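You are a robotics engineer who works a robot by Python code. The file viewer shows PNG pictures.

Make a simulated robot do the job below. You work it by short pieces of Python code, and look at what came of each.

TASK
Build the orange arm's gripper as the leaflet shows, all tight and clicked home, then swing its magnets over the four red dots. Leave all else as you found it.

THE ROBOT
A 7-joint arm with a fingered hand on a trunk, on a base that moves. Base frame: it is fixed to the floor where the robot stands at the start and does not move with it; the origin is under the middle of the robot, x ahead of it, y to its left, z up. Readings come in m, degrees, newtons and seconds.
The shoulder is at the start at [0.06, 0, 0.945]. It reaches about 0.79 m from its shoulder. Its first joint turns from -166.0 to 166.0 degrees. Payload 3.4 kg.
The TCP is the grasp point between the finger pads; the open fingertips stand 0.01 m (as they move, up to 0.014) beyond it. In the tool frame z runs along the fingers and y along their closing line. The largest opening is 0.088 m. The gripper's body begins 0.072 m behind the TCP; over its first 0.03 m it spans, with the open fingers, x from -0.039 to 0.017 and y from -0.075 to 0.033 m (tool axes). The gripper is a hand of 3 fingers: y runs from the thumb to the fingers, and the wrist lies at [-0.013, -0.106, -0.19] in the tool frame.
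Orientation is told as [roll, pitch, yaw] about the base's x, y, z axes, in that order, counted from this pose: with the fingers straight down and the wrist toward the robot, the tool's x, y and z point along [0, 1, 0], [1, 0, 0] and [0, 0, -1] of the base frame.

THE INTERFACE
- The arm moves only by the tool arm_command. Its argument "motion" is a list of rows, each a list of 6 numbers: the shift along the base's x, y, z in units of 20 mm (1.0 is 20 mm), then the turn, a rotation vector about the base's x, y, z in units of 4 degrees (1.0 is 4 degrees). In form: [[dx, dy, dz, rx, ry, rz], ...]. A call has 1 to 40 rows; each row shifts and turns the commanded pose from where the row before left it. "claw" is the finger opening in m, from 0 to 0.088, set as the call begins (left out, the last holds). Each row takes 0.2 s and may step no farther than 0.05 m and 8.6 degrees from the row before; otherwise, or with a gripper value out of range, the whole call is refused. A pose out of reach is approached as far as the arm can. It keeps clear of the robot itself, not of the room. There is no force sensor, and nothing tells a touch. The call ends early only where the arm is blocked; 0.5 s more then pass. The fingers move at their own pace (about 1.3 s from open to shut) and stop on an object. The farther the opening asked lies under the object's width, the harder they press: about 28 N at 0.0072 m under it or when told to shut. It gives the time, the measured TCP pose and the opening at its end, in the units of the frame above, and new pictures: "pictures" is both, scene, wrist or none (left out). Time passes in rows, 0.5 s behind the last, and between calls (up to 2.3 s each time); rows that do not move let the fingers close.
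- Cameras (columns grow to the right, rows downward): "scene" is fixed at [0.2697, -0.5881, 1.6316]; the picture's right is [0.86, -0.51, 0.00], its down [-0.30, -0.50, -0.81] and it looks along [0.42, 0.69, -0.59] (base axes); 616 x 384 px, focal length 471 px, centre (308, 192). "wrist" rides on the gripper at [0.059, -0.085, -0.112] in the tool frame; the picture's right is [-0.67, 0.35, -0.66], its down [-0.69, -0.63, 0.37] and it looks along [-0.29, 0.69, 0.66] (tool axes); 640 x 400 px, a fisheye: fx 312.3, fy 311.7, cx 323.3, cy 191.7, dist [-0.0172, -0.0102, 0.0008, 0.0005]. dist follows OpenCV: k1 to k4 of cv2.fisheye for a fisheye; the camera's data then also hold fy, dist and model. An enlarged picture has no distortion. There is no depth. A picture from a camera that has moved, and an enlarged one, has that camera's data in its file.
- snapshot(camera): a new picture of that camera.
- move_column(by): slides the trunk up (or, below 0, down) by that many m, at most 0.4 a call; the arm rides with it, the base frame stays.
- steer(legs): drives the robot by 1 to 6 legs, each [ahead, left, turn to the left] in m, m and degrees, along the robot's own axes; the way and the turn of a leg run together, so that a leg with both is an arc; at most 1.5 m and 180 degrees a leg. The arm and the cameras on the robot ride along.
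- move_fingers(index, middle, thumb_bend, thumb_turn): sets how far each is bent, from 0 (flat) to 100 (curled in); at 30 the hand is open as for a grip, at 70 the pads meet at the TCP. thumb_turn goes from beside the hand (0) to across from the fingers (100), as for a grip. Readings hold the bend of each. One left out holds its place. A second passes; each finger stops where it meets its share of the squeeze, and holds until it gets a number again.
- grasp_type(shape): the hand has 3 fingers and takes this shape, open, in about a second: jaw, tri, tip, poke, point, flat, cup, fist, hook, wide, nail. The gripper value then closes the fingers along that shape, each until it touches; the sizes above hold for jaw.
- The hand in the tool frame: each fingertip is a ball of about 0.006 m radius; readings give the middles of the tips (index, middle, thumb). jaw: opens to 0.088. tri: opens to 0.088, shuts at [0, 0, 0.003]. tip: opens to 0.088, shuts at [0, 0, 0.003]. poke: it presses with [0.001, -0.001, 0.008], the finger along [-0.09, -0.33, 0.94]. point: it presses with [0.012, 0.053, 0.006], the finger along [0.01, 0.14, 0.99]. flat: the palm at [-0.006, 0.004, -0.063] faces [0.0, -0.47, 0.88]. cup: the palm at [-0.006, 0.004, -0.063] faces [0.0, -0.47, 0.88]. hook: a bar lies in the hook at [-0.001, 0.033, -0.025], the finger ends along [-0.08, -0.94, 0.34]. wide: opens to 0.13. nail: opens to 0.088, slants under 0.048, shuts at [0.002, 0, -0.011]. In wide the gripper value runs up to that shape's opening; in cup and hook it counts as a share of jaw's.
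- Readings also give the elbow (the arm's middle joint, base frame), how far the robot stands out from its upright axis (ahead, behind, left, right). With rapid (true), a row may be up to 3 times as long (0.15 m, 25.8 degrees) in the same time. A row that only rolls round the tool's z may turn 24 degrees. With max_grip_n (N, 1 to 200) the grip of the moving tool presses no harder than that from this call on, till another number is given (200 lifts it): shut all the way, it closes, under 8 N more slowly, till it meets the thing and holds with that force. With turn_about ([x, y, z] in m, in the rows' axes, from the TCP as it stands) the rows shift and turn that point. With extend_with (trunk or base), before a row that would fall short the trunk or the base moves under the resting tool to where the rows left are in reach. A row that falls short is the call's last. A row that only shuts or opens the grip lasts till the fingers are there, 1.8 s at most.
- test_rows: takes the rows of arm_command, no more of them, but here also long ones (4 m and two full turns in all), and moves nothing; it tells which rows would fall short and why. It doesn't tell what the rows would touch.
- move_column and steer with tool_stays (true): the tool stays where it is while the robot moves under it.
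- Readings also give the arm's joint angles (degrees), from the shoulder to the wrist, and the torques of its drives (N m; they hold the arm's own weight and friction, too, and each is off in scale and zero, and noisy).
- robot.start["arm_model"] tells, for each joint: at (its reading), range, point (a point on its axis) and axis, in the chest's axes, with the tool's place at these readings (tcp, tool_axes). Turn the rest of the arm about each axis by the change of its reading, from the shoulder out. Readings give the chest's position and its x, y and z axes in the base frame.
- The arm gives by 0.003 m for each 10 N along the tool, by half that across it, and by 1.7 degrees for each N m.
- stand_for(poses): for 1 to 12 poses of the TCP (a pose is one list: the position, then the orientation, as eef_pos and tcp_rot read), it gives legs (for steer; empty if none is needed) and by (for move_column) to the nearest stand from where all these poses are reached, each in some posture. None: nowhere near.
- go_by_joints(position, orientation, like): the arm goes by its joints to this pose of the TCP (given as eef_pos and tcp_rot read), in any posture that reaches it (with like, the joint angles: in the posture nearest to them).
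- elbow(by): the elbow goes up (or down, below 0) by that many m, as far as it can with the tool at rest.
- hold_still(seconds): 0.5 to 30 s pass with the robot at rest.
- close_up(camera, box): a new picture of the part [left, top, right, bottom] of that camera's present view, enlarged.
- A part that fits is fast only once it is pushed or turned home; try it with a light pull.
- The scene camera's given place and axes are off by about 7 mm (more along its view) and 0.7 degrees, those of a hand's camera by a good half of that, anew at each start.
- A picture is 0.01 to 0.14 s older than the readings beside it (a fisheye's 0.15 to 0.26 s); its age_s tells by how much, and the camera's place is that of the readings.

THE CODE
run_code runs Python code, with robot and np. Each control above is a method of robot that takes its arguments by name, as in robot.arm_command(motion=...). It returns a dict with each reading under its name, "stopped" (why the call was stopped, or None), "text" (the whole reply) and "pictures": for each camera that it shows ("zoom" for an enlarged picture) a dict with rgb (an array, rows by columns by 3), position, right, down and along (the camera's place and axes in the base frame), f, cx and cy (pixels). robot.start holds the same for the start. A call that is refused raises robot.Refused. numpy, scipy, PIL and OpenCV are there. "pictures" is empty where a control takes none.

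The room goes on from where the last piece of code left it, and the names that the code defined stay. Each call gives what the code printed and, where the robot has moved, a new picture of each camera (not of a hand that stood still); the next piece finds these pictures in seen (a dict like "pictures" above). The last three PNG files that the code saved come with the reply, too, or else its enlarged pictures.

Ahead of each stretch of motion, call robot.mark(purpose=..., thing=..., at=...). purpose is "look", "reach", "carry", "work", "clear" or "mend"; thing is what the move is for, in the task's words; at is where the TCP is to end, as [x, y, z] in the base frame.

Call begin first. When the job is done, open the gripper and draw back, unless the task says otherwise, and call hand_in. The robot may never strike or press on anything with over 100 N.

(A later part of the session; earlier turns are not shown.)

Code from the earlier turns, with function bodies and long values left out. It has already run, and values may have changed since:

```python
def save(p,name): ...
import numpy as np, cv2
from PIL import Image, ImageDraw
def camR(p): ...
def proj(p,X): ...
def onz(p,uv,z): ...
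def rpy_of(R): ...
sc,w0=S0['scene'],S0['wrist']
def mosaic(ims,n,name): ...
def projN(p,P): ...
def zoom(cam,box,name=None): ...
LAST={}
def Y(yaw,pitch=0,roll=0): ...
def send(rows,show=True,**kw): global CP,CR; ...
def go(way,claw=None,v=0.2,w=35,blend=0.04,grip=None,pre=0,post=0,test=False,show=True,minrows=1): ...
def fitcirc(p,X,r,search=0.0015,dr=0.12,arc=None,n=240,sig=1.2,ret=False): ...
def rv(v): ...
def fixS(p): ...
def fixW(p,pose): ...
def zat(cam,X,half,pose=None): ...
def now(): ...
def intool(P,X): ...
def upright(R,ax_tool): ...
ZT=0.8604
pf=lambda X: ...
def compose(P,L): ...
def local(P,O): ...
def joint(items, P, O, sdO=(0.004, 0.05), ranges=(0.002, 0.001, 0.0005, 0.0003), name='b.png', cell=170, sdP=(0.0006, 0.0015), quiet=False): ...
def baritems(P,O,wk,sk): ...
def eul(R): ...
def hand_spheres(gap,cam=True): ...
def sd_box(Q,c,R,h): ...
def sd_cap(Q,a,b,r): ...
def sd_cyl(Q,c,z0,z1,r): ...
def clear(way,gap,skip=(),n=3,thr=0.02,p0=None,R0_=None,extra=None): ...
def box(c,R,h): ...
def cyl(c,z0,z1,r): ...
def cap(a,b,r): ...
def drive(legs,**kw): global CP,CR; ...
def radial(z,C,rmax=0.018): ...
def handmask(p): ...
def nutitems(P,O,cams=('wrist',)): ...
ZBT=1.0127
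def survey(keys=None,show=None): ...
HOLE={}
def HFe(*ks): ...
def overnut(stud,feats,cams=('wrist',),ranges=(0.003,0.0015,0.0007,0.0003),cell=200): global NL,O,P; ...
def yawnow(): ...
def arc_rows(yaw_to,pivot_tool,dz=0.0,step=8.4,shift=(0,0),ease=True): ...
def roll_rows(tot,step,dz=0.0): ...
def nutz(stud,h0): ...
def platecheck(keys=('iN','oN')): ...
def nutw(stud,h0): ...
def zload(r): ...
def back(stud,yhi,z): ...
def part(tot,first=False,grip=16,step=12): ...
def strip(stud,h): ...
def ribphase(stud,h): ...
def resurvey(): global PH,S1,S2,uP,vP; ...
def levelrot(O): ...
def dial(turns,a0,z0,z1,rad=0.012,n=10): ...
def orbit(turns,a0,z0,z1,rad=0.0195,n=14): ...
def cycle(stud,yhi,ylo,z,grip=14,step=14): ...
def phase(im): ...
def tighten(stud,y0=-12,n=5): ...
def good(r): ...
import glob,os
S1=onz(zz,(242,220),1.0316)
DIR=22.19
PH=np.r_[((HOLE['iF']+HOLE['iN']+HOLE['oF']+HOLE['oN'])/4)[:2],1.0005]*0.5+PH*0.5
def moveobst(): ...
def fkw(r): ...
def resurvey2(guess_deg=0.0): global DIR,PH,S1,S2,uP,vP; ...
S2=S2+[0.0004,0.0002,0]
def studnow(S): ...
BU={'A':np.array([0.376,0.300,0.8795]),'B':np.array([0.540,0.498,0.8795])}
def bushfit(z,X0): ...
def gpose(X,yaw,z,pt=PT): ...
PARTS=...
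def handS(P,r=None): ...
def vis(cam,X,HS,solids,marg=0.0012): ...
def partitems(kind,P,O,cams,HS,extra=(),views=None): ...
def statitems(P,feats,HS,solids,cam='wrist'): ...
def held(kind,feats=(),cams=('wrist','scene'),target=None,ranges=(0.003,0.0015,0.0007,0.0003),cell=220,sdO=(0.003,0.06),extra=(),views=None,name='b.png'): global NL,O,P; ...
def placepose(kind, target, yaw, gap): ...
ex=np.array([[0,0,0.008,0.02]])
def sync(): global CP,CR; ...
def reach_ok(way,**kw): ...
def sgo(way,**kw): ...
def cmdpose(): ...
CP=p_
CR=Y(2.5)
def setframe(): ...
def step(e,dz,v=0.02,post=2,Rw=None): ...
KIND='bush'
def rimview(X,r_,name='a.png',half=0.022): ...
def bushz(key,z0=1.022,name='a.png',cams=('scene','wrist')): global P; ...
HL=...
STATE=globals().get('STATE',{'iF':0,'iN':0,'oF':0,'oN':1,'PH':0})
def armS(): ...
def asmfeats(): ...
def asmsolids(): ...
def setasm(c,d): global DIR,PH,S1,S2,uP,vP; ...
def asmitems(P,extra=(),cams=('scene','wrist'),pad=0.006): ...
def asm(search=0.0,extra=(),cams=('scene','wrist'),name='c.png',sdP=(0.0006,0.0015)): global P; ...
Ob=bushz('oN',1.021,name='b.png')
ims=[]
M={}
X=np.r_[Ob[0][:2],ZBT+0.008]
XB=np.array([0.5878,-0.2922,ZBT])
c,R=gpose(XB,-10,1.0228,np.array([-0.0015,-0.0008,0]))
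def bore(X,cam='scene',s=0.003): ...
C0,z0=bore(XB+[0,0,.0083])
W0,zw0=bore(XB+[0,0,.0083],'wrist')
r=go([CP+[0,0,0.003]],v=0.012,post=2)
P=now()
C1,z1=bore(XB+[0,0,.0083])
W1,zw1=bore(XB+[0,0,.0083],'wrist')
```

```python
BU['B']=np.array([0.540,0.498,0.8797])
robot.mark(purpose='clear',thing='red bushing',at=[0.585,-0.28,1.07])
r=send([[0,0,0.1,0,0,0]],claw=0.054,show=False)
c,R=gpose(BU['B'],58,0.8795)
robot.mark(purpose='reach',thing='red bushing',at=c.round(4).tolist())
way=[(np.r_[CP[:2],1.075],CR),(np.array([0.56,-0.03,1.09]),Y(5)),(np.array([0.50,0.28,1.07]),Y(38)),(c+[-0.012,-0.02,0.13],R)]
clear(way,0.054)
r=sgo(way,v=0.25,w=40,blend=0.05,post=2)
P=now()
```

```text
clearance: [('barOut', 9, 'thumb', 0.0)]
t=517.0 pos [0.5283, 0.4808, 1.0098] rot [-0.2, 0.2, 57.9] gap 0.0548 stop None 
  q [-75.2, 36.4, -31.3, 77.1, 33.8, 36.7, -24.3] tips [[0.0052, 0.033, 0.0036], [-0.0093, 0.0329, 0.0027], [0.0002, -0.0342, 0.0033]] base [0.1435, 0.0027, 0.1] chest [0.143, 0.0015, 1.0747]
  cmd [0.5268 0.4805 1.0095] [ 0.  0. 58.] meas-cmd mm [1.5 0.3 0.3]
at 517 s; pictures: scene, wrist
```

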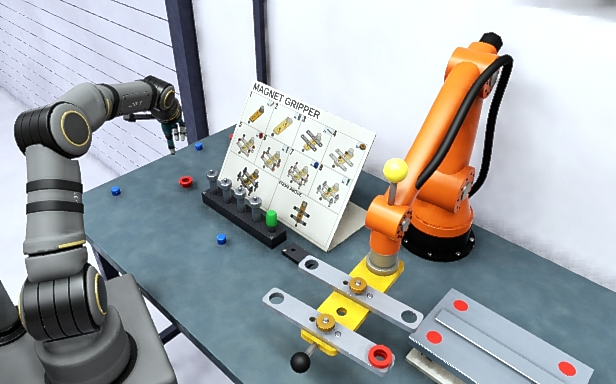

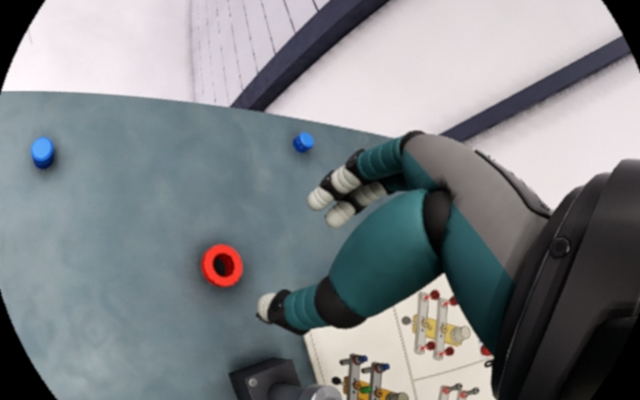

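```python
w1=fixW(robot.snapshot(camera='wrist')['pictures']['wrist'],P); WV=[w1]
zt=fixW(zoom('wrist',[0,0,320,140]),P); save(zt,'a.png')
for uv in ((190,5),(192,50),(197,100)): print('fence foot',onz(w1,uv,0).round(2))
for uv in ((10,91),(100,95),(200,103),(300,118),(385,137)): print('edge',onz(w1,uv,ZT).round(3))
for uv in ((0,165),(80,215),(120,233)): print('scene fence foot',onz(fixS(sc),np.array(uv)*np.array([1,1])*[1,1]-[0,70] if False else (uv[0],uv[1]-70),0).round(2))
for nm,uv in (('cap2',(42,148)),('cap3',(304,139))): print(nm,onz(w1,uv,ZT+0.018).round(3))
C,rr,im=fitcirc(fixW(zat('wrist',BU['B'],0.03,P),P),BU['B']-[0,0,0.0002],0.0103,0.005,dr=0.04); print('B wrist',C,rr)
C,rr,im=fitcirc(fixS(zat('scene',BU['B'],0.03)),BU['B']-[0,0,0.0002],0.0103,0.005,dr=0.04); print('B scene',C,rr); BU['B']=C
for yw in (10,25,40,58):
  for zz in (0.8915,0.93):
    c_,R_=gpose(BU['B'],yw,zz); b=fixW(w0,(c_,R_)); print(yw,zz,[proj(b,X).round().tolist() for X in ([.76,.67,.87],[.79,.59,.87],[.88,.6,.87],[.9,.72,.87])])
```

```text
fence foot [0.48 2.16 0.  ]
fence foot [0.6  1.76 0.  ]
fence foot [0.71 1.44 0.  ]
edge [0.293 0.611 0.86 ]
edge [0.394 0.639 0.86 ]
edge [0.504 0.674 0.86 ]
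edge [0.646 0.716 0.86 ]
edge [0.847 0.771 0.86 ]
scene fence foot [-0.02  3.61  0.  ]
scene fence foot [0.38 2.49 0.  ]
scene fence foot [0.56 2.14 0.  ]
cap2 [0.363 0.557 0.878]
cap3 [0.638 0.666 0.878]
B wrist [0.5425 0.4971 0.8795] 0.010439627739242405
B scene [0.5401 0.4967 0.8795] 0.010267912644244362
10 0.8915 [[300.0, 2.0], [355.0, 51.0], [374.0, 39.0], [329.0, -19.0]]
10 0.93 [[279.0, 24.0], [332.0, 70.0], [355.0, 54.0], [312.0, -4.0]]
25 0.8915 [[348.0, 40.0], [394.0, 95.0], [415.0, 88.0], [380.0, 27.0]]
25 0.93 [[327.0, 59.0], [370.0, 111.0], [395.0, 101.0], [363.0, 41.0]]
40 0.8915 [[389.0, 83.0], [425.0, 143.0], [448.0, 142.0], [422.0, 79.0]]
40 0.93 [[366.0, 99.0], [401.0, 156.0], [427.0, 153.0], [405.0, 91.0]]
58 0.8915 [[429.0, 141.0], [454.0, 205.0], [478.0, 211.0], [464.0, 147.0]]
58 0.93 [[405.0, 154.0], [429.0, 215.0], [456.0, 220.0], [445.0, 157.0]]
at 517 s; pictures: a.png
```

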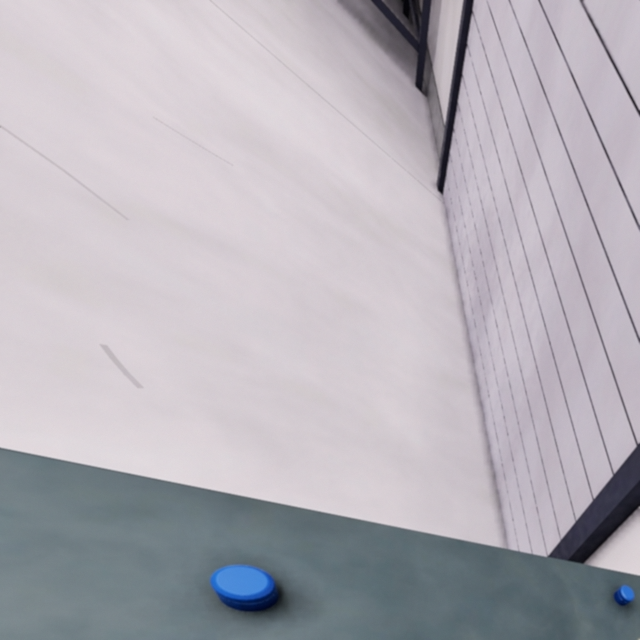

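```python
c,R=gpose(BU['B'],27,0.8795)
way=[(c+[0,0,0.04],R),(c+[0,0,0.012],R)]
clear(way,0.054)
r=sgo(way,v=0.15,w=40,blend=0.02,post=2)
P=now(); print('bushing in tool',(intool(P,BU['B'])*1000).round(1))
w2=fixW(robot.snapshot(camera='wrist')['pictures']['wrist'],P); WV.append(w2)
zf=fixW(zoom('wrist',[320,0,480,160]),P); save(zf,'a.png')
```

```text
clearance: []
t=518.8 pos [0.5389, 0.4982, 0.8904] rot [-0.3, 0.4, 26.9] gap 0.0548 stop None 
  q [-88.8, 61.2, -49.1, 71.1, 32.9, 31.8, 19.8] tips [[0.0052, 0.033, 0.0036], [-0.0093, 0.0329, 0.0027], [0.0002, -0.0342, 0.0033]] base [0.1435, 0.0027, 0.1] chest [0.1429, 0.0017, 1.0744]
  cmd [0.5401 0.4989 0.8915] [ 0.  0. 27.] meas-cmd mm [-1.2 -0.7 -1.1]
bushing in tool [-1.6 -0.6 11.8]
at 519 s; pictures: scene, wrist, a.png
```

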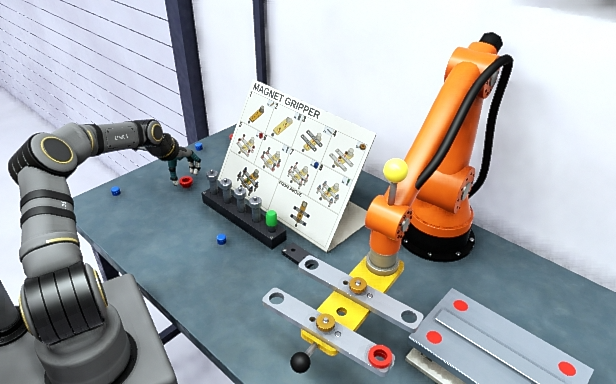

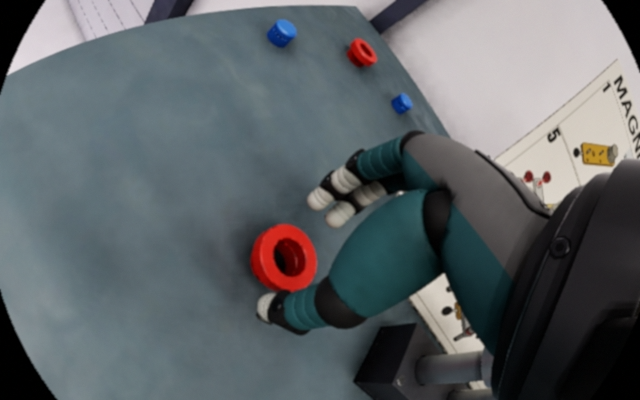

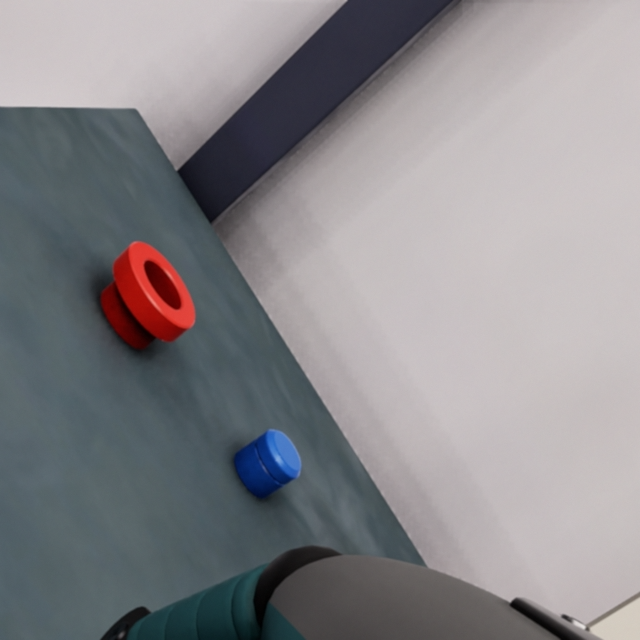

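```python
import json
BU['C']=onz(zf,(162,285),0.8797); print('C',BU['C'],'cap4',onz(zf,(284,453),0.880),'corner',onz(zf,(136,109),ZT),'back edge',onz(zf,(425,566),ZT))
fs=sorted(glob.glob('pics/*_wrist.json')); print(len(fs)); j=json.load(open(fs[0])); print(j.keys())
xs=np.arange(1.4,0.1,-0.002); ys=np.arange(0.85,-1.1,-0.002); Xg,Yg=np.meshgrid(xs,ys,indexing='ij'); G=np.stack([Xg,Yg,np.full_like(Xg,ZT+0.002)],-1)
cov=np.zeros(Xg.shape); red=np.zeros(Xg.shape)
def addcov(p):
    global cov,red
    c=(G-p['position'])@camR(p); uv=projN(p,G).astype('f4')
    im=cv2.remap(p['rgb'],uv[...,0],uv[...,1],cv2.INTER_LINEAR); hsv=cv2.cvtColor(im,cv2.COLOR_RGB2HSV); ok=c[...,2]>0.02
    tb=ok&(hsv[...,0]>85)&(hsv[...,0]<108)&(hsv[...,1]>35)&(hsv[...,1]<110)&(hsv[...,2]>55)&(hsv[...,2]<170)
    cov+=cv2.erode(tb.astype('u1'),np.ones((3,3))); red+=ok&((hsv[...,0]<4)|(hsv[...,0]>174))&(hsv[...,1]>170)&(hsv[...,2]>70)
for f in fs:
    j=json.load(open(f)); j['rgb']=np.array(Image.open(f[:-5]+'.png').convert('RGB')); j['position']=np.array(j['position']); addcov(j)
addcov(fixS(sc)); addcov(fixS(robot.snapshot(camera='scene')['pictures']['scene']))
im=np.zeros(Xg.shape+(3,),'u1'); im[...,1]=np.where(cov>0,80+np.minimum(cov,10)*15,0); im[...,0]=np.where(red>0,120+np.minimum(red,9)*15,0)
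for x in np.arange(0.2,1.4,0.2): r_=int((1.4-x)/0.002); cv2.line(im,(0,r_),(im.shape[1],r_),(90,90,255),1); cv2.putText(im,'%.1f'%x,(2,r_-2),0,0.4,(255,255,255))
for y in np.arange(-1.0,0.85,0.2): r_=int((0.85-y)/0.002); cv2.line(im,(r_,0),(r_,im.shape[0]),(90,90,255),1); cv2.putText(im,'%.1f'%y,(r_+2,12),0,0.4,(255,255,255))
Image.fromarray(im).save('a.png')
```

```text
C [0.7537 0.6515 0.8797] cap4 [0.7845 0.5825 0.88  ] corner [0.8682 0.7765 0.8604] back edge [0.9428 0.5239 0.8604]
270
dict_keys(['position', 'right', 'down', 'along', 'f', 'cx', 'cy', 'fy', 'dist', 'model', 'age_s'])
at 519 s; pictures: a.png
```

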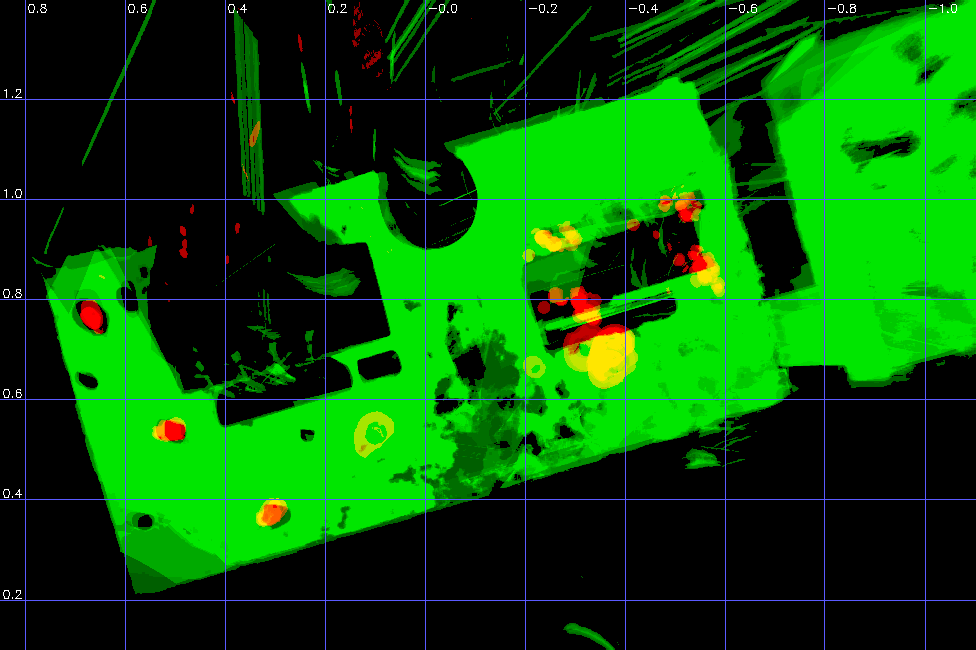

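```python
r=go([CP+[0.0005,0,-0.0122]],v=0.04,post=1)
if abs(r['eef_pos'][2]-0.8788)<0.0013:
    r=send([[0]*6]*5,claw=0.0,max_grip_n=7)
    P=now(); O=(BU['B'].copy(),np.eye(3)); NL=local(P,O); held('bush',cell=300)
```

```text
t=520.1 pos [0.543, 0.4978, 0.8801] rot [-0.3, 0.2, 26.9] gap 0.0548 stop None 
  q [-88.1, 62.2, -48.2, 71.1, 33.2, 30.4, 19.6] tips [[0.0052, 0.033, 0.0036], [-0.0093, 0.0329, 0.0027], [0.0002, -0.0342, 0.0033]] base [0.1435, 0.0027, 0.1] chest [0.143, 0.0017, 1.0744]
  cmd [0.5406 0.4989 0.8793] [ 0.  0. 27.] meas-cmd mm [ 2.4 -1.1  0.8]
t=522.4 pos [0.5428, 0.4978, 0.88] rot [-0.3, 0.2, 26.9] gap 0.0287 stop None 
  q [-88.1, 62.2, -48.2, 71.1, 33.2, 30.4, 19.6] tips [[0.0051, 0.0199, 0.0025], [-0.0105, 0.0178, 0.0031], [-0.0004, -0.023, 0.0022]] base [0.1435, 0.0027, 0.1] chest [0.1429, 0.0017, 1.0744]
  cmd [0.5406 0.4989 0.8793] [ 0.  0. 27.] meas-cmd mm [ 2.2 -1.1  0.7]
 joint dP [-0.64 -0.49 -0.92] dO [ 0.03  0.06 -0.04] [ 0. -0.  0.] res [0.06, 0.07]
 top [0.5408 0.498  0.8791] tilt deg [-0.6 -0.2] in tool [ 1.1 -0.8  0.5] err [ 1.4 -1.5  0.3]
at 522 s; pictures: scene, wrist, b.png
```

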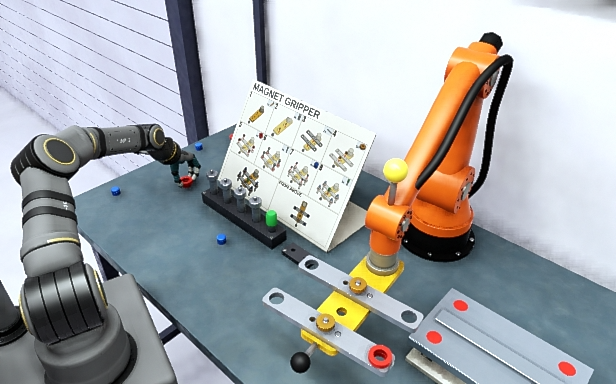

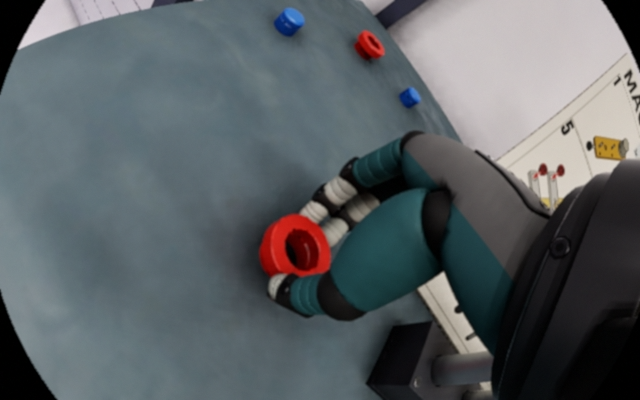

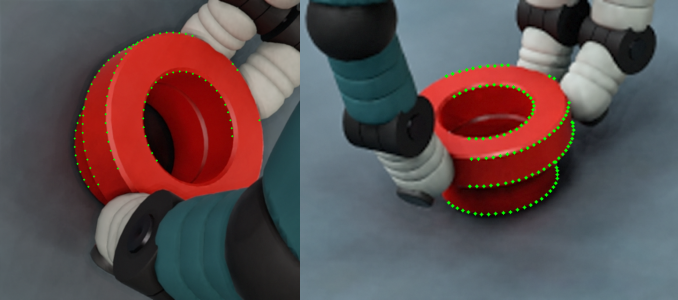

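```python
def holes_scene(keys):
    for k in keys:
        X=HOLE[k]; r_=0.00535 if k[1] in 'ab' else 0.0133
        C,rr,im=fitcirc(fixS(zat('scene',X,r_+0.009)),X,r_,0.004,dr=0.02); print(k,C.round(4),((C-X)*1000)[:2].round(2),round(rr*1000,2)); HOLE[k]=C
def learnHL():
    # bar holes in the plate frame, from the studs and the centre hole
    global HL
    S=[fitcirc(fixS(zat('scene',X,0.014)),X,0.00294,0.004,dr=0.02)[0] for X in (S1,S2)]
    H=dict(HOLE); d=S[1]-S[0]; c=(S[0]+S[1])/2
    if not STATE['PH']: c=(c*2+fitcirc(fixS(zat('scene',PH,0.018)),PH,0.00937,0.004,dr=0.02)[0])/3
    setasm(c,np.degrees(np.arctan2(d[1],d[0])))
    for k in HL: HL[k]=tuple(pf(H[k])[:2]); HOLE[k]=H[k]
    print('PH',PH,'DIR %.2f'%DIR,{k:(np.array(v)*1000).round(1).tolist() for k,v in HL.items()})
holes_scene(['iF','iN','oF','ia','ib','oa','ob']); C=bore(HOLE['oN']+[0,0,.0083],s=0.005)[0]; HOLE['oN']=np.r_[C[:2],ZBT]; learnHL()
NL=(NL[0],P[1].T)
c,R=placepose('bush',HOLE['iN'],-5,0.005); print(c,rpy_of(R))
way=[CP+[0,0,0.05],(np.array([0.52,0.43,1.02]),Y(25)),(np.array([0.53,0.15,1.07]),Y(12)),(np.array([0.58,-0.12,1.078]),R),(c+[-0.01,0.005,0.038],R),(c+[0,0,0.015],R),(c,R)]
clear(way,0.032,extra=ex)
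robot.mark(purpose='carry',thing='red bushing',at=c.round(4).tolist())
r=sgo(way,v=0.17,w=30,blend=0.04,post=2)
FE=HFe('iN','ia','ib','oa','ob','iF')+[(PH,0.00937)]
e=held('bush',FE,target=HOLE['iN'],cell=160)
```

```text
iF [ 0.602  -0.0711  1.0127] [-0.56  0.01] 13.31
iN [ 0.6788 -0.2555  1.0127] [1.05 0.95] 13.3
oF [ 0.5081 -0.1094  1.0127] [-1.84 -0.71] 13.32
ia [ 0.6308 -0.1402  1.0127] [0.05 0.41] 5.35
ib [ 0.65   -0.1863  1.0127] [0.46 0.59] 5.37
oa [ 0.5379 -0.178   1.0127] [-0.15  0.16] 5.36
ob [ 0.5578 -0.2239  1.0127] [0.9  0.61] 5.38
PH [ 0.5946 -0.182   1.0005] DIR 22.55 {'iF': [49.4, 99.6], 'iN': [49.6, -100.2], 'oF': [-52.0, 100.2], 'oN': [-48.6, -99.8], 'ia': [49.5, 24.7], 'ib': [49.5, -25.3], 'oa': [-50.8, 25.4], 'ob': [-50.0, -24.6]}
[ 0.6784 -0.2564  1.0376] [-0.3498  0.2901 -5.0009]
clearance: [('barIn', -3, 'held', 0.99)]
t=529.8 pos [0.679, -0.2567, 1.0364] rot [-0.5, 0.7, -4.9] gap 0.0287 stop None 
  q [-108.3, -36.6, -126.5, 82.1, -19.7, 40.7, -17.1] tips [[0.0051, 0.0199, 0.0025], [-0.0105, 0.0178, 0.0031], [-0.0004, -0.023, 0.0022]] base [0.1435, 0.0027, 0.1] chest [0.1437, -0.0008, 1.0763]
  cmd [ 0.6784 -0.2564  1.0376] [-0.35  0.29 -5.  ] meas-cmd mm [ 0.6 -0.3 -1.2]
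 joint dP [ 1.04 -0.14  0.04] dO [-0.05 -0.02  0.07] [0.1 0.1 1.9] res [0.05, 0.07, 0.26, 0.22, 0.24, 0.1]
 top [ 0.6778 -0.2545  1.0383] tilt deg [0.5 0.4] in tool [ 2.  -2.2 -2. ] err [ 1.4 -0.3 -1.3]
 bottom rel target mm [-1.16  0.89  6.17]
at 530 s; pictures: scene, wrist, b.png
```

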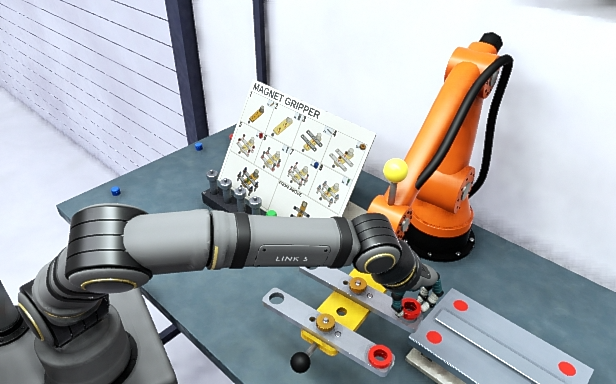

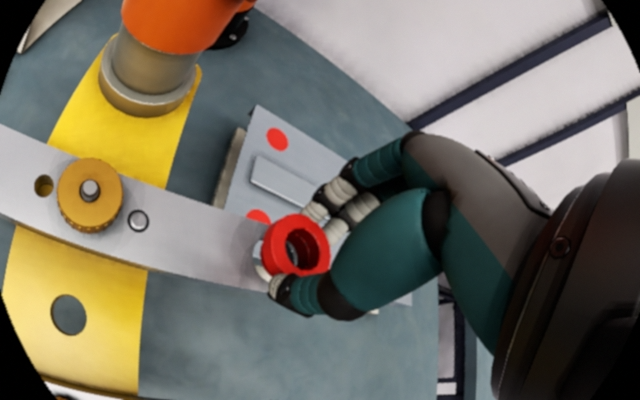

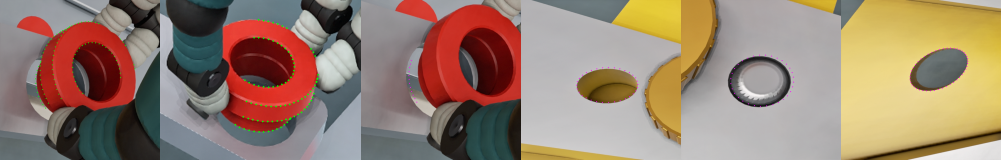

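```python
def handfix(feats,name='c.png'):
    P=now(); HS=handS(P); it=statitems(P,feats,HS,[(compose(P,NL),PARTS[KIND]['cyl'],-0.0015)]+asmsolids())
    P2,_=joint(it,P,(P[0],np.eye(3)),ranges=(0.0015,0.0015,0.001,0.0005,0.0003),name=name,cell=160,sdP=(0.001,0.003))
    return P2
P1=handfix(FE); print(P1[0],rpy_of(P1[1]).round(2),P[0],rpy_of(P[1]).round(2))
HS=handS(P1)
for cams in (('scene',),('wrist',)):
    _,O_=joint(partitems('bush',P1,O,cams,HS),P1,O,sdP=(1e-6,1e-6),name=None,sdO=(0.003,0.02)); print(cams,O_[0],np.degrees(O_[1][:2,2]).round(1))
holes_scene(['oa','ob','oF'])
```

```text
joint dP [ 1.12 -0.33  1.07] dO [0. 0. 0.] [0. 0. 0.] res [0.04, 0.09, 0.03]
[ 0.6799 -0.2568  1.0373] [-0.44  0.7  -4.94] [ 0.6798 -0.2566  1.0363] [-0.47  0.7  -4.95]
 joint dP [0. 0. 0.] dO [ 0.27  0.34 -0.57] [-0.1 -0.   0. ] res [0.07]
('scene',) [ 0.6781 -0.2541  1.0377] [0.5 0.5]
 joint dP [-0.  0.  0.] dO [ 1.14 -0.78 -0.35] [-0.4 -0.3  0. ] res [0.05]
('wrist',) [ 0.6789 -0.2553  1.0379] [0.2 0.8]
oa [ 0.5379 -0.178   1.0127] [0. 0.] 5.36
ob [ 0.5578 -0.2239  1.0127] [ 0.01 -0.02] 5.39
oF [ 0.5081 -0.1094  1.0127] [-0.    0.02] 13.34
at 530 s; pictures: c.png
```

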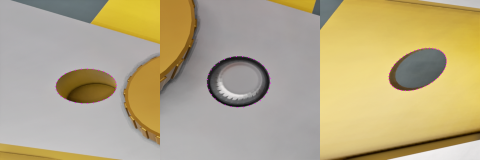

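```python
r=step(np.array([-0.0012,0.0009,0]),-0.005)
FE=HFe('iN','ia','ib')+[(PH,0.00937)]
e=held('bush',FE,target=HOLE['iN'],cell=200)
rimview(HOLE['iN'],0.0133)
```

```text
t 531.0 [0.6789, -0.2579, 1.0322] err [-0.7 -0.6 -0.4] [[0.0051, 0.0199, 0.0025], [-0.0105, 0.0178, 0.0031], [-0.0004, -0.023, 0.0022]] None
 joint dP [0.95 1.2  0.87] dO [ 0.09 -0.02 -0.04] [-0.  -0.1  0.1] res [0.04, 0.07, 0.03, 0.05, 0.06]
 top [ 0.6798 -0.2553  1.0334] tilt deg [0.2 0.8] in tool [ 1.5 -1.1 -0.7] err [1.2 0.4 0.2]
 bottom rel target mm [ 0.98 -0.08  1.34]
at 531 s; pictures: scene, wrist, b.png, a.png
```

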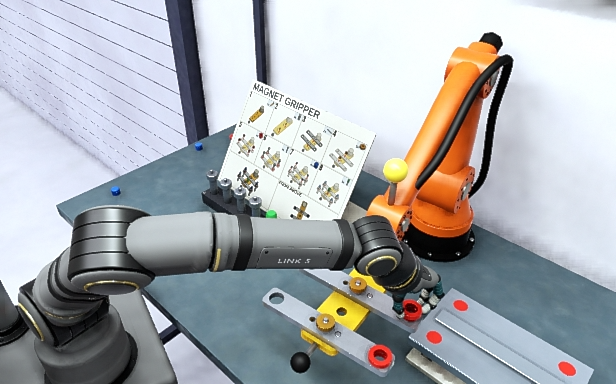

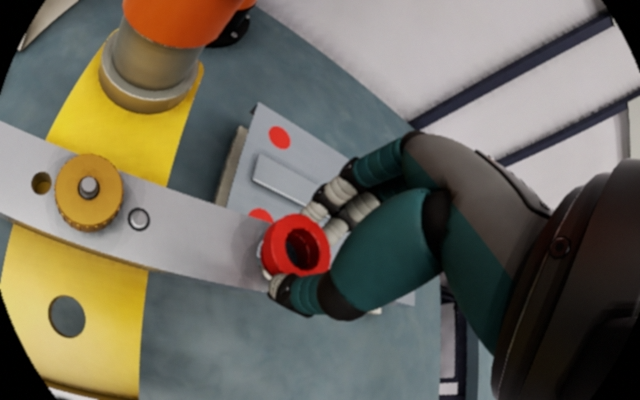

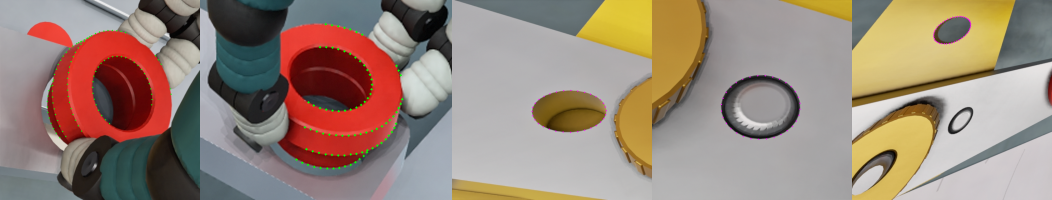

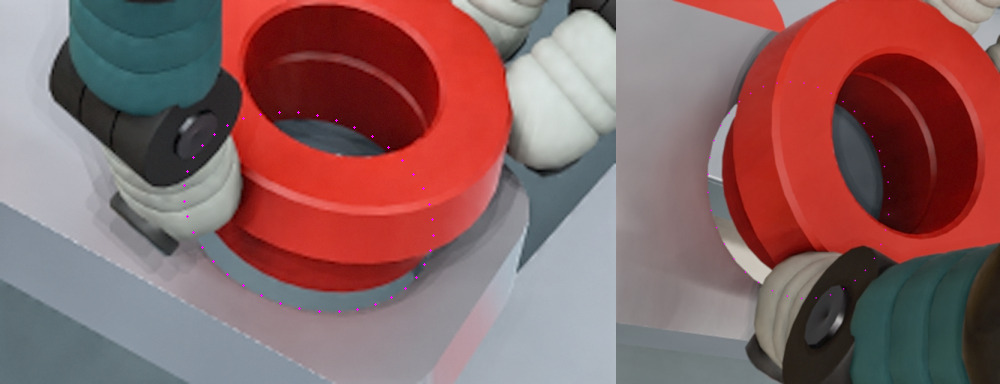

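```python
r=step(e*0.85,-0.0035,v=0.015)
e=held('bush',FE,target=HOLE['iN'],cell=200)
rimview(HOLE['iN'],0.0133)
```

```text
t 532.6 [0.6789, -0.2581, 1.0304] err [ 0.2 -0.9  1.3] [[0.0049, 0.0185, 0.0038], [-0.0091, 0.0164, 0.0027], [-0.0001, -0.0194, 0.0018]] None
 joint dP [ 0.58  0.01 -0.02] dO [-0.01 -0.02  0.  ] [-0.1  0.1 -0. ] res [0.07, 0.08, 0.03, 0.06, 0.08]
 top [ 0.6795 -0.2545  1.031 ] tilt deg [2.7 6.4] in tool [ 3.8 -0.4 -0.1] err [ 0.8 -1.1  1.8]
 bottom rel target mm [-0.2  -1.13 -1.  ]
at 533 s; pictures: scene, wrist, b.png, a.png
```

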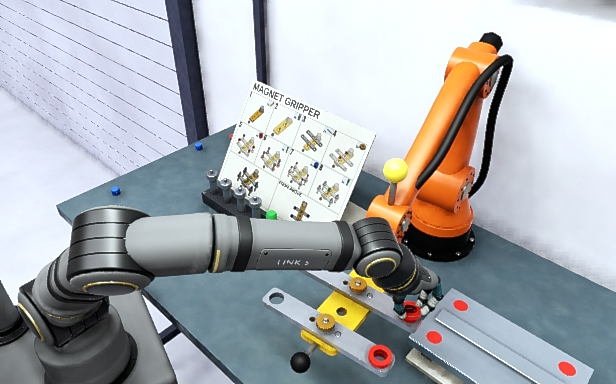

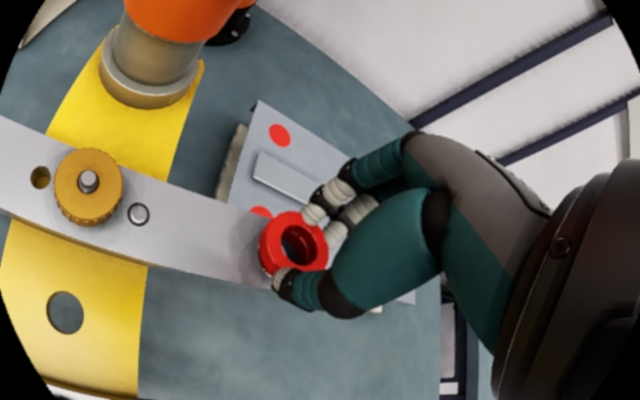

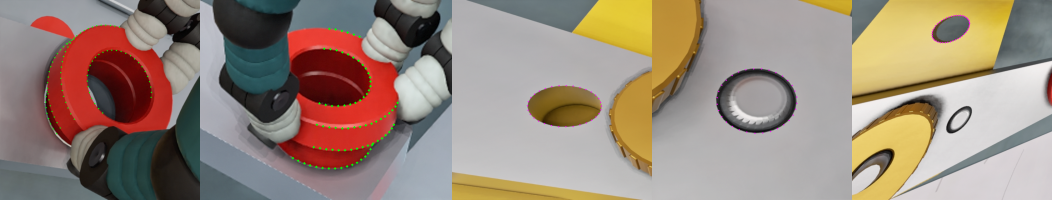

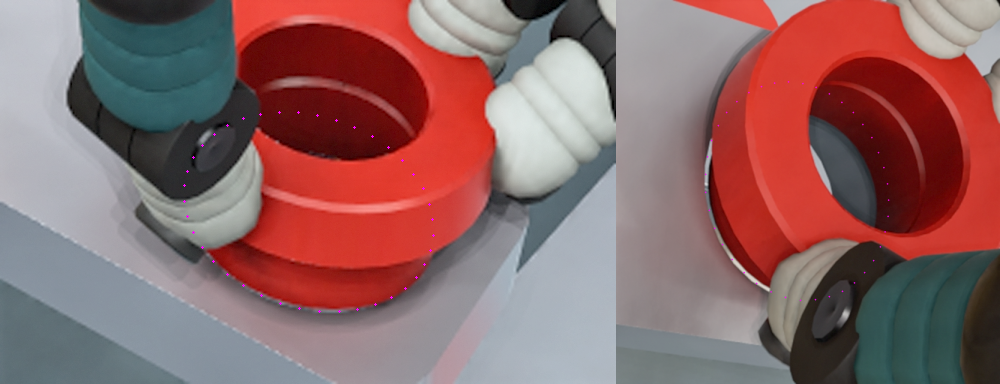

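```python
r=go([CP+[0.0001,0.0016,0.0004]],v=0.008,post=2,show=False); print(r['eef_pos'],r['fingertips'])
e=held('bush',FE,target=HOLE['iN'],cell=200,sdO=(0.003,0.1))
rimview(HOLE['iN'],0.0133)
```

```text
[0.679, -0.2565, 1.0288] [[0.0045, 0.0168, 0.004], [-0.0091, 0.0141, 0.0021], [-0.0001, -0.0194, 0.0018]]
 joint dP [ 0.48 -0.79  0.05] dO [ 0.01 -0.   -0.01] [-0.2  0.   1. ] res [0.09, 0.08, 0.03, 0.06, 0.07]
 top [ 0.6796 -0.2519  1.0298] tilt deg [ 3.1 12.3] in tool [ 4.6 -1.  -0.1] err [ 1.4 -1.   0.2]
 bottom rel target mm [-0.19 -0.56 -1.85]
at 534 s; pictures: scene, wrist, b.png, a.png
```

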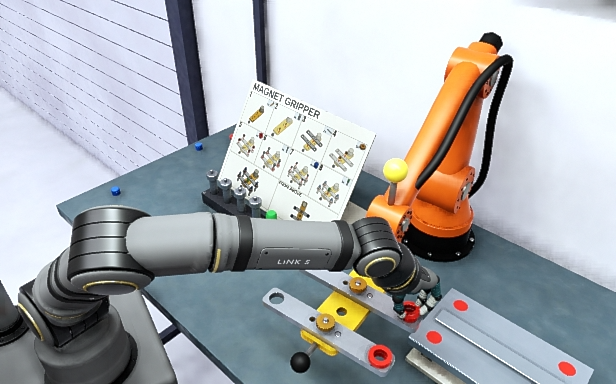

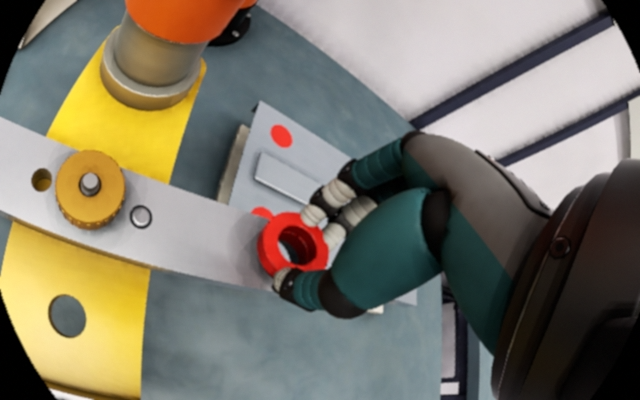

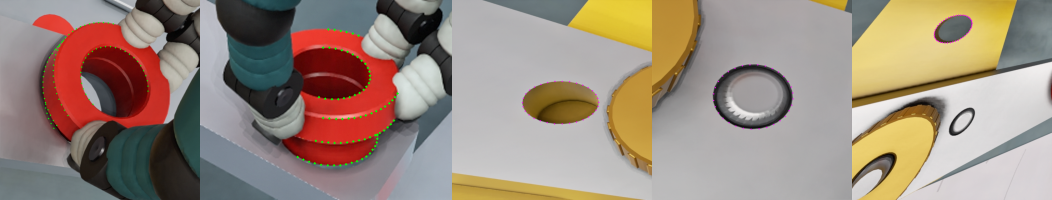

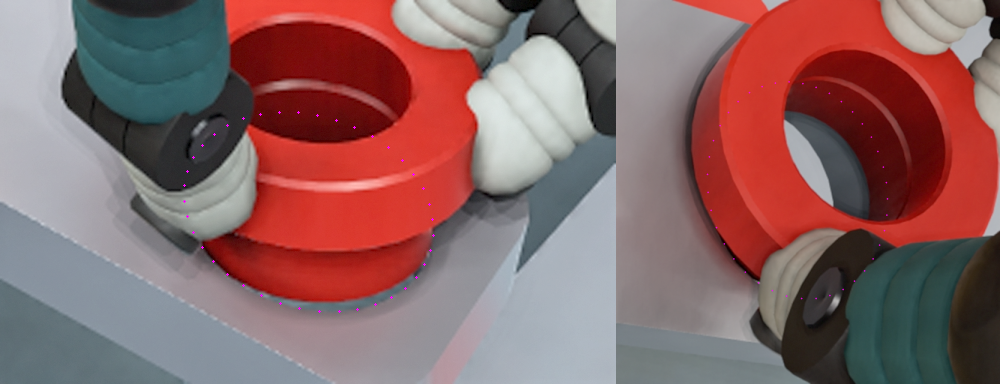

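```python
r=send([[0]*6]*3,claw=0.046,show=False); print(r['eef_pos'],r['fingertips'])
P=now(); rimview(HOLE['iN'],0.0133,half=0.026)
```

```text
[0.6791, -0.2561, 1.0288] [[0.0047, 0.0285, 0.0027], [-0.0088, 0.029, 0.0037], [0.0011, -0.0296, 0.0023]]
at 535 s; pictures: scene, wrist, a.png
```

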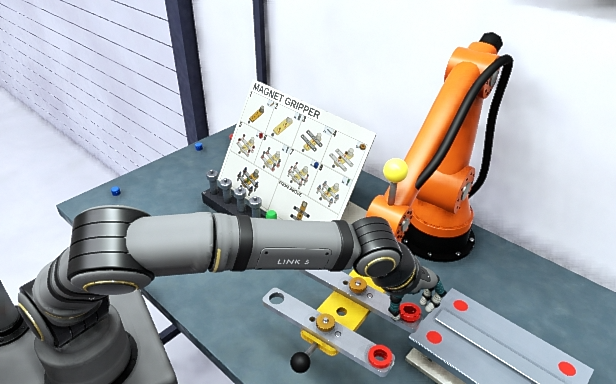

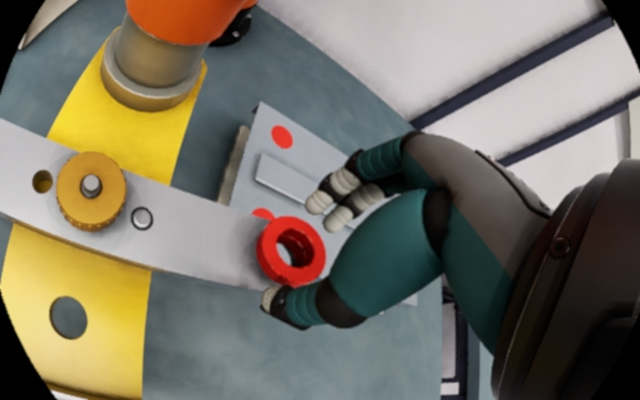

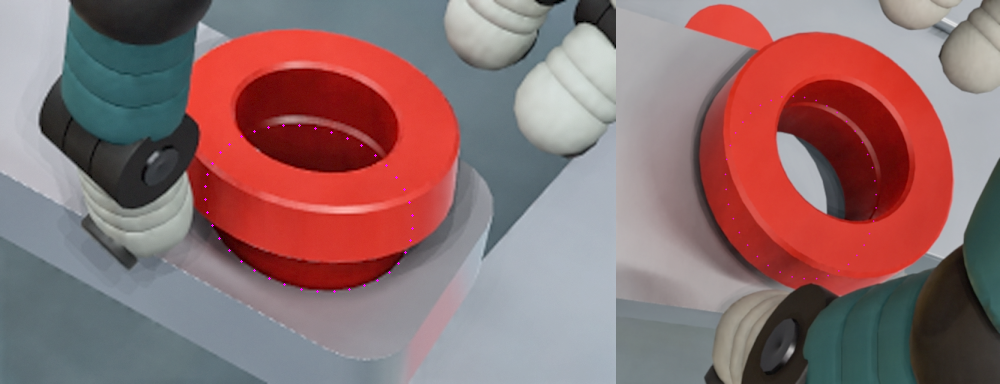

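```python
Rt=upright(np.eye(3),np.array([-0.04,-0.14,1.0])); O=(np.array([0.6795,-0.2532,1.0285]),Rt); NL=local(P,O)
PARTS['bush']['zmin']=ZBT+0.0005
e=held('bush',FE,target=HOLE['iN'],cell=260,sdO=(0.003,0.1))
```

```text
joint dP [ 0.63 -0.37  0.27] dO [ 0.04  0.03 -0.06] [ 0.   0.1 -0. ] res [0.06, 0.07, 0.02, 0.08, 0.07]
 top [ 0.6801 -0.2527  1.0263] tilt deg [ 4.6 10.1] in tool [ 3.1 -0.7  3.6] err [ 1.7 -0.2  0.4]
 bottom rel target mm [-0.27 -0.67 -5.44]
at 535 s; pictures: b.png
```

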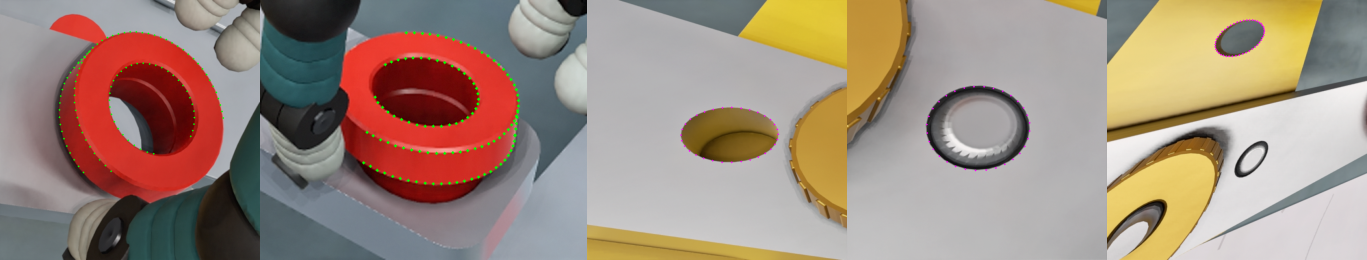

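```python
robot.mark(purpose='work',thing='red bushing',at=[0.679,-0.256,1.031])
c,R=gpose(np.array([0.6786,-0.2567,0]),-5,1.044,np.array([-0.0015,0.0003,0]))
r=go([(c,R)],v=0.06,show=False)
r=send([[0]*6]*3,claw=0.011,max_grip_n=20,show=False); print(r['eef_pos'],r['fingertips'])
r=go([np.r_[CP[:2],1.0345]],v=0.015,post=2)
P=now(); rimview(HOLE['iN'],0.0133,half=0.026)
```

```text
[0.6789, -0.2555, 1.0431] [[0.0051, 0.0109, 0.0034], [-0.0093, 0.0112, 0.0027], [0.0001, -0.0112, 0.0016]]
t=539.8 pos [0.6774, -0.257, 1.0354] rot [0.0, 0.4, -4.9] gap 0.0118 stop None 
  q [-107.5, -36.9, -125.7, 82.4, -19.8, 40.5, -17.2] tips [[0.0051, 0.0109, 0.0034], [-0.0093, 0.0112, 0.0027], [-0.0004, -0.013, 0.0025]] base [0.1435, 0.0027, 0.1] chest [0.1437, -0.0009, 1.0763]
  cmd [ 0.6773 -0.2549  1.0345] [ 0.  0. -5.] meas-cmd mm [ 0.1 -2.1  0.9]
at 540 s; pictures: scene, wrist, a.png
```

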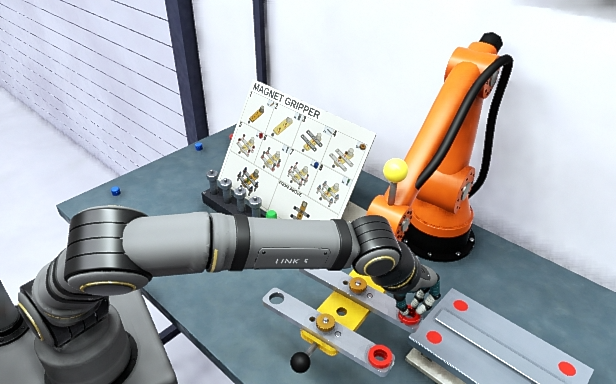

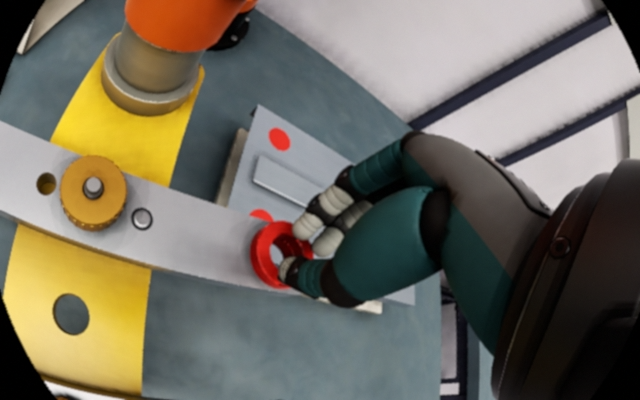

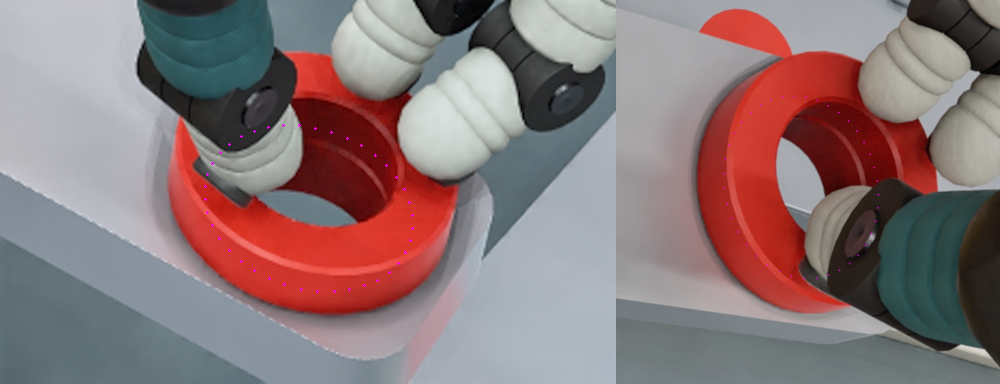

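```python
def presshome(key,yaw,zc=1.0305,depth=0.007):
    c,R=gpose(HOLE[key],yaw,zc+0.0015,np.array([-0.0015,0.0003,0]))
    r=go([(c,R),(np.r_[c[:2],zc-depth],R)],v=0.025,blend=0.001,post=1,show=False); print(' pressed',r['eef_pos'],'err',((np.array(r['eef_pos'])-CP)*1000).round(1),r['stopped']); return r
def around(X,yaw,zup,z,claw,pt=(-0.0015,-0.0008,0)):
    c,R=gpose(X,yaw,z,np.array(pt))
    r=go([(np.r_[CP[:2],zup],CR)],v=0.05,show=False)
    r=send([[0]*6]*2,claw=claw,show=False)
    r=go([(np.r_[c[:2],zup-0.002],R),(c,R)],v=0.04,blend=0.002,post=1,show=False)
    global P
    P=now(); print(' around',P[0],(intool(P,X)*1000).round(1),r['stopped']); return r
r=presshome('iN',-5)
C=bore(HOLE['iN']+[0,0,.0083])[0]; print('bore',((C-HOLE['iN'])*1000).round(2))
r=around(HOLE['iN'],-5,1.035,1.0222,0.048)
rimview(HOLE['iN'],0.0133,half=0.03)
```

```text
pressed [0.679, -0.2553, 1.0295] err [ 1.5 -1.6  6. ] None
bore [0.39 0.55 8.3 ]
 around [ 0.6786 -0.255   1.0242] [-0.5  0.4 11.5] None
at 545 s; pictures: scene, wrist, a.png
```

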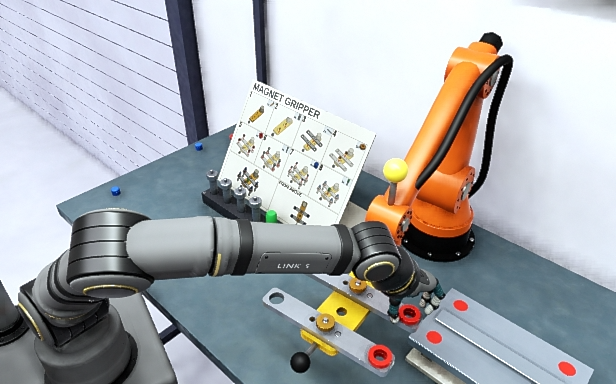

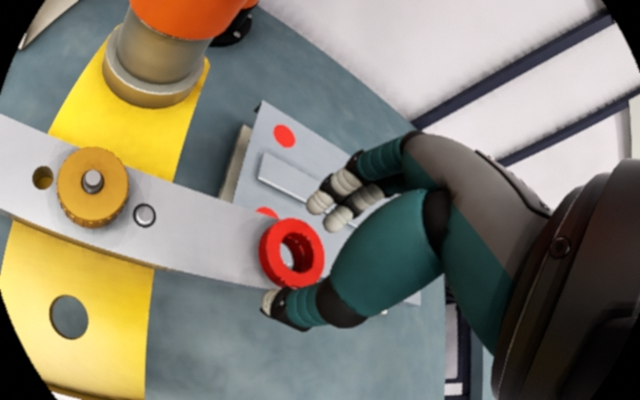

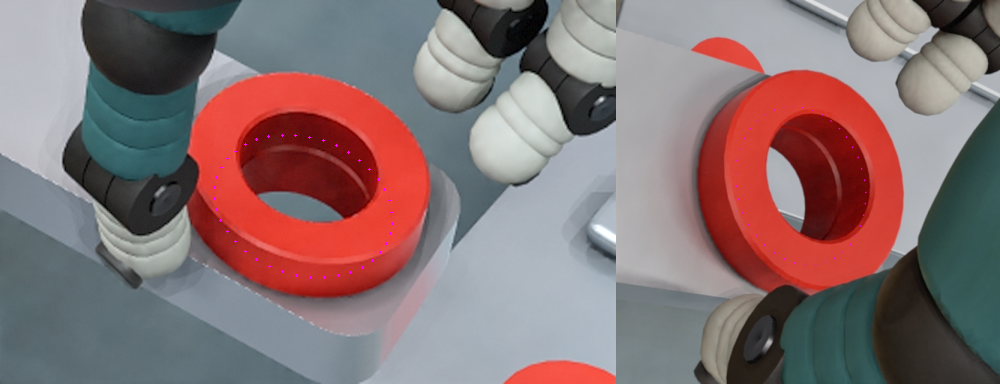

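```python
def pull(X,z,claw,dz=0.003,pt=(-0.0015,-0.0008),grip=6,meas=None):
    global P
    P=now(); d=np.r_[X[:2],z]-(P[0]+P[1]@np.r_[pt,0]); d[2]=z-P[0][2]
    r=send([np.r_[d*0.8/0.02,0,0,0].tolist()]+[[0]*6]*2,claw=claw,max_grip_n=grip,show=False)
    P=now(); a=meas(); print(' grip',P[0],r['fingertips'])
    r=go([CP+[0,0,dz]],v=0.012,post=2,show=False)
    P=now(); b=meas(); print(' pulled',P[0],r['fingertips'],'\n part moved (scene plane) mm',((b[0]-a[0])*1000).round(2))
    Image.fromarray(np.hstack([a[1]['rgb'],b[1]['rgb']])).save('a.png')
pull(HOLE['iN'],1.0218,0.032,meas=lambda:bore(HOLE['iN']+[0,0,.0083],s=0.004))
```

```text
grip [ 0.6798 -0.2549  1.022 ] [[0.0049, 0.0211, 0.0017], [-0.0105, 0.0201, 0.003], [0.0003, -0.0206, 0.0022]]
 pulled [ 0.6799 -0.2536  1.0237] [[0.0056, 0.0223, 0.004], [-0.0091, 0.0224, 0.004], [0.0006, -0.0225, 0.0015]] 
 part moved (scene plane) mm [0.73 0.62 0.  ]
at 547 s; pictures: scene, wrist, a.png
```

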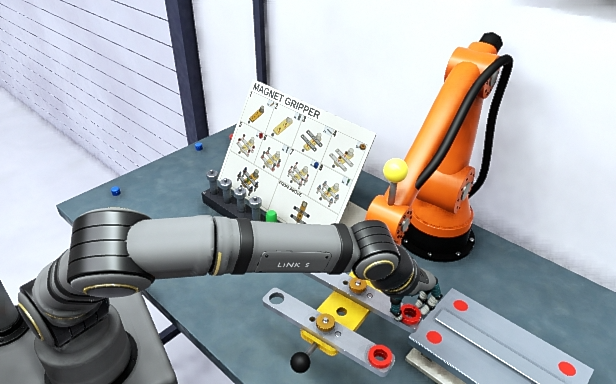

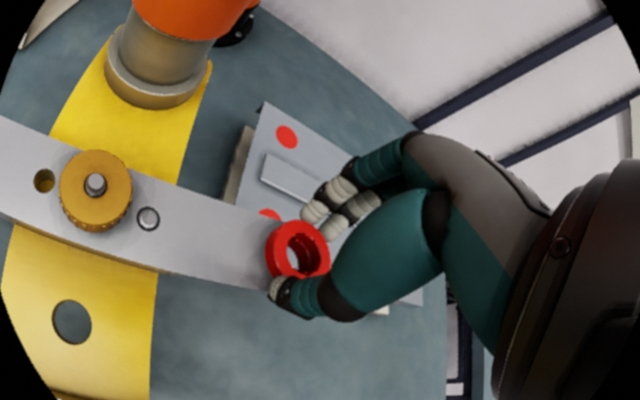

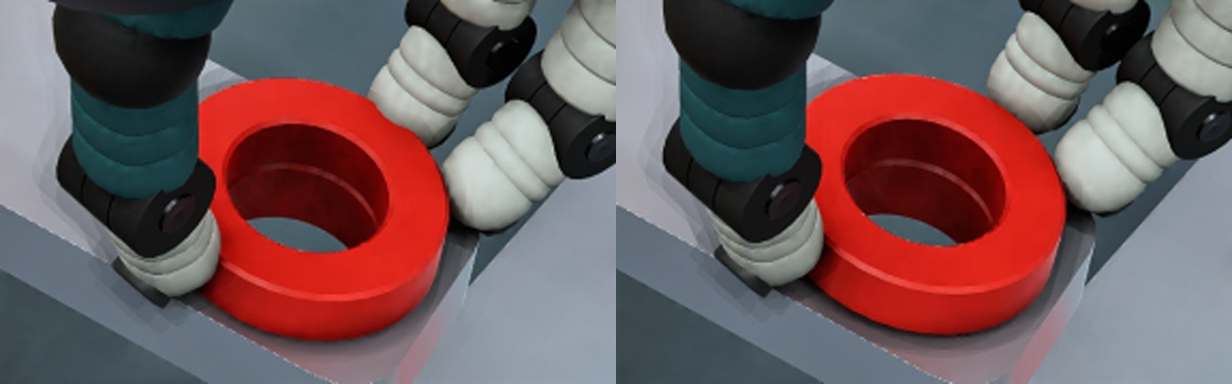

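```python
a=bore(HOLE['iN']+[0,0,.0083],s=0.004)
r=go([CP+[0,0,0.003]],v=0.012,post=2)
P=now(); b=bore(HOLE['iN']+[0.002,0.002,.0083],s=0.005); print(((b[0]-a[0])*1000).round(2),P[0])
Image.fromarray(np.hstack([a[1]['rgb'],fixS(zat('scene',HOLE['iN']+[0,0,.0083],0.026))['rgb']])).save('a.png')
```

```text
t=548.3 pos [0.6799, -0.254, 1.0258] rot [0.0, 0.6, -5.0] gap 0.0322 stop None 
  q [-108.0, -37.6, -125.8, 83.2, -21.0, 39.2, -16.2] tips [[0.0056, 0.0223, 0.004], [-0.0091, 0.0224, 0.004], [0.0006, -0.0225, 0.0015]] base [0.1435, 0.0027, 0.1] chest [0.1414, -0.0004, 1.0758]
  cmd [ 0.6795 -0.253   1.0262] [ 0.  0. -5.] meas-cmd mm [ 0.4 -1.  -0.4]
[-0.75 -0.88  0.  ] [ 0.6809 -0.2542  1.0264]
at 548 s; pictures: scene, wrist, a.png
```

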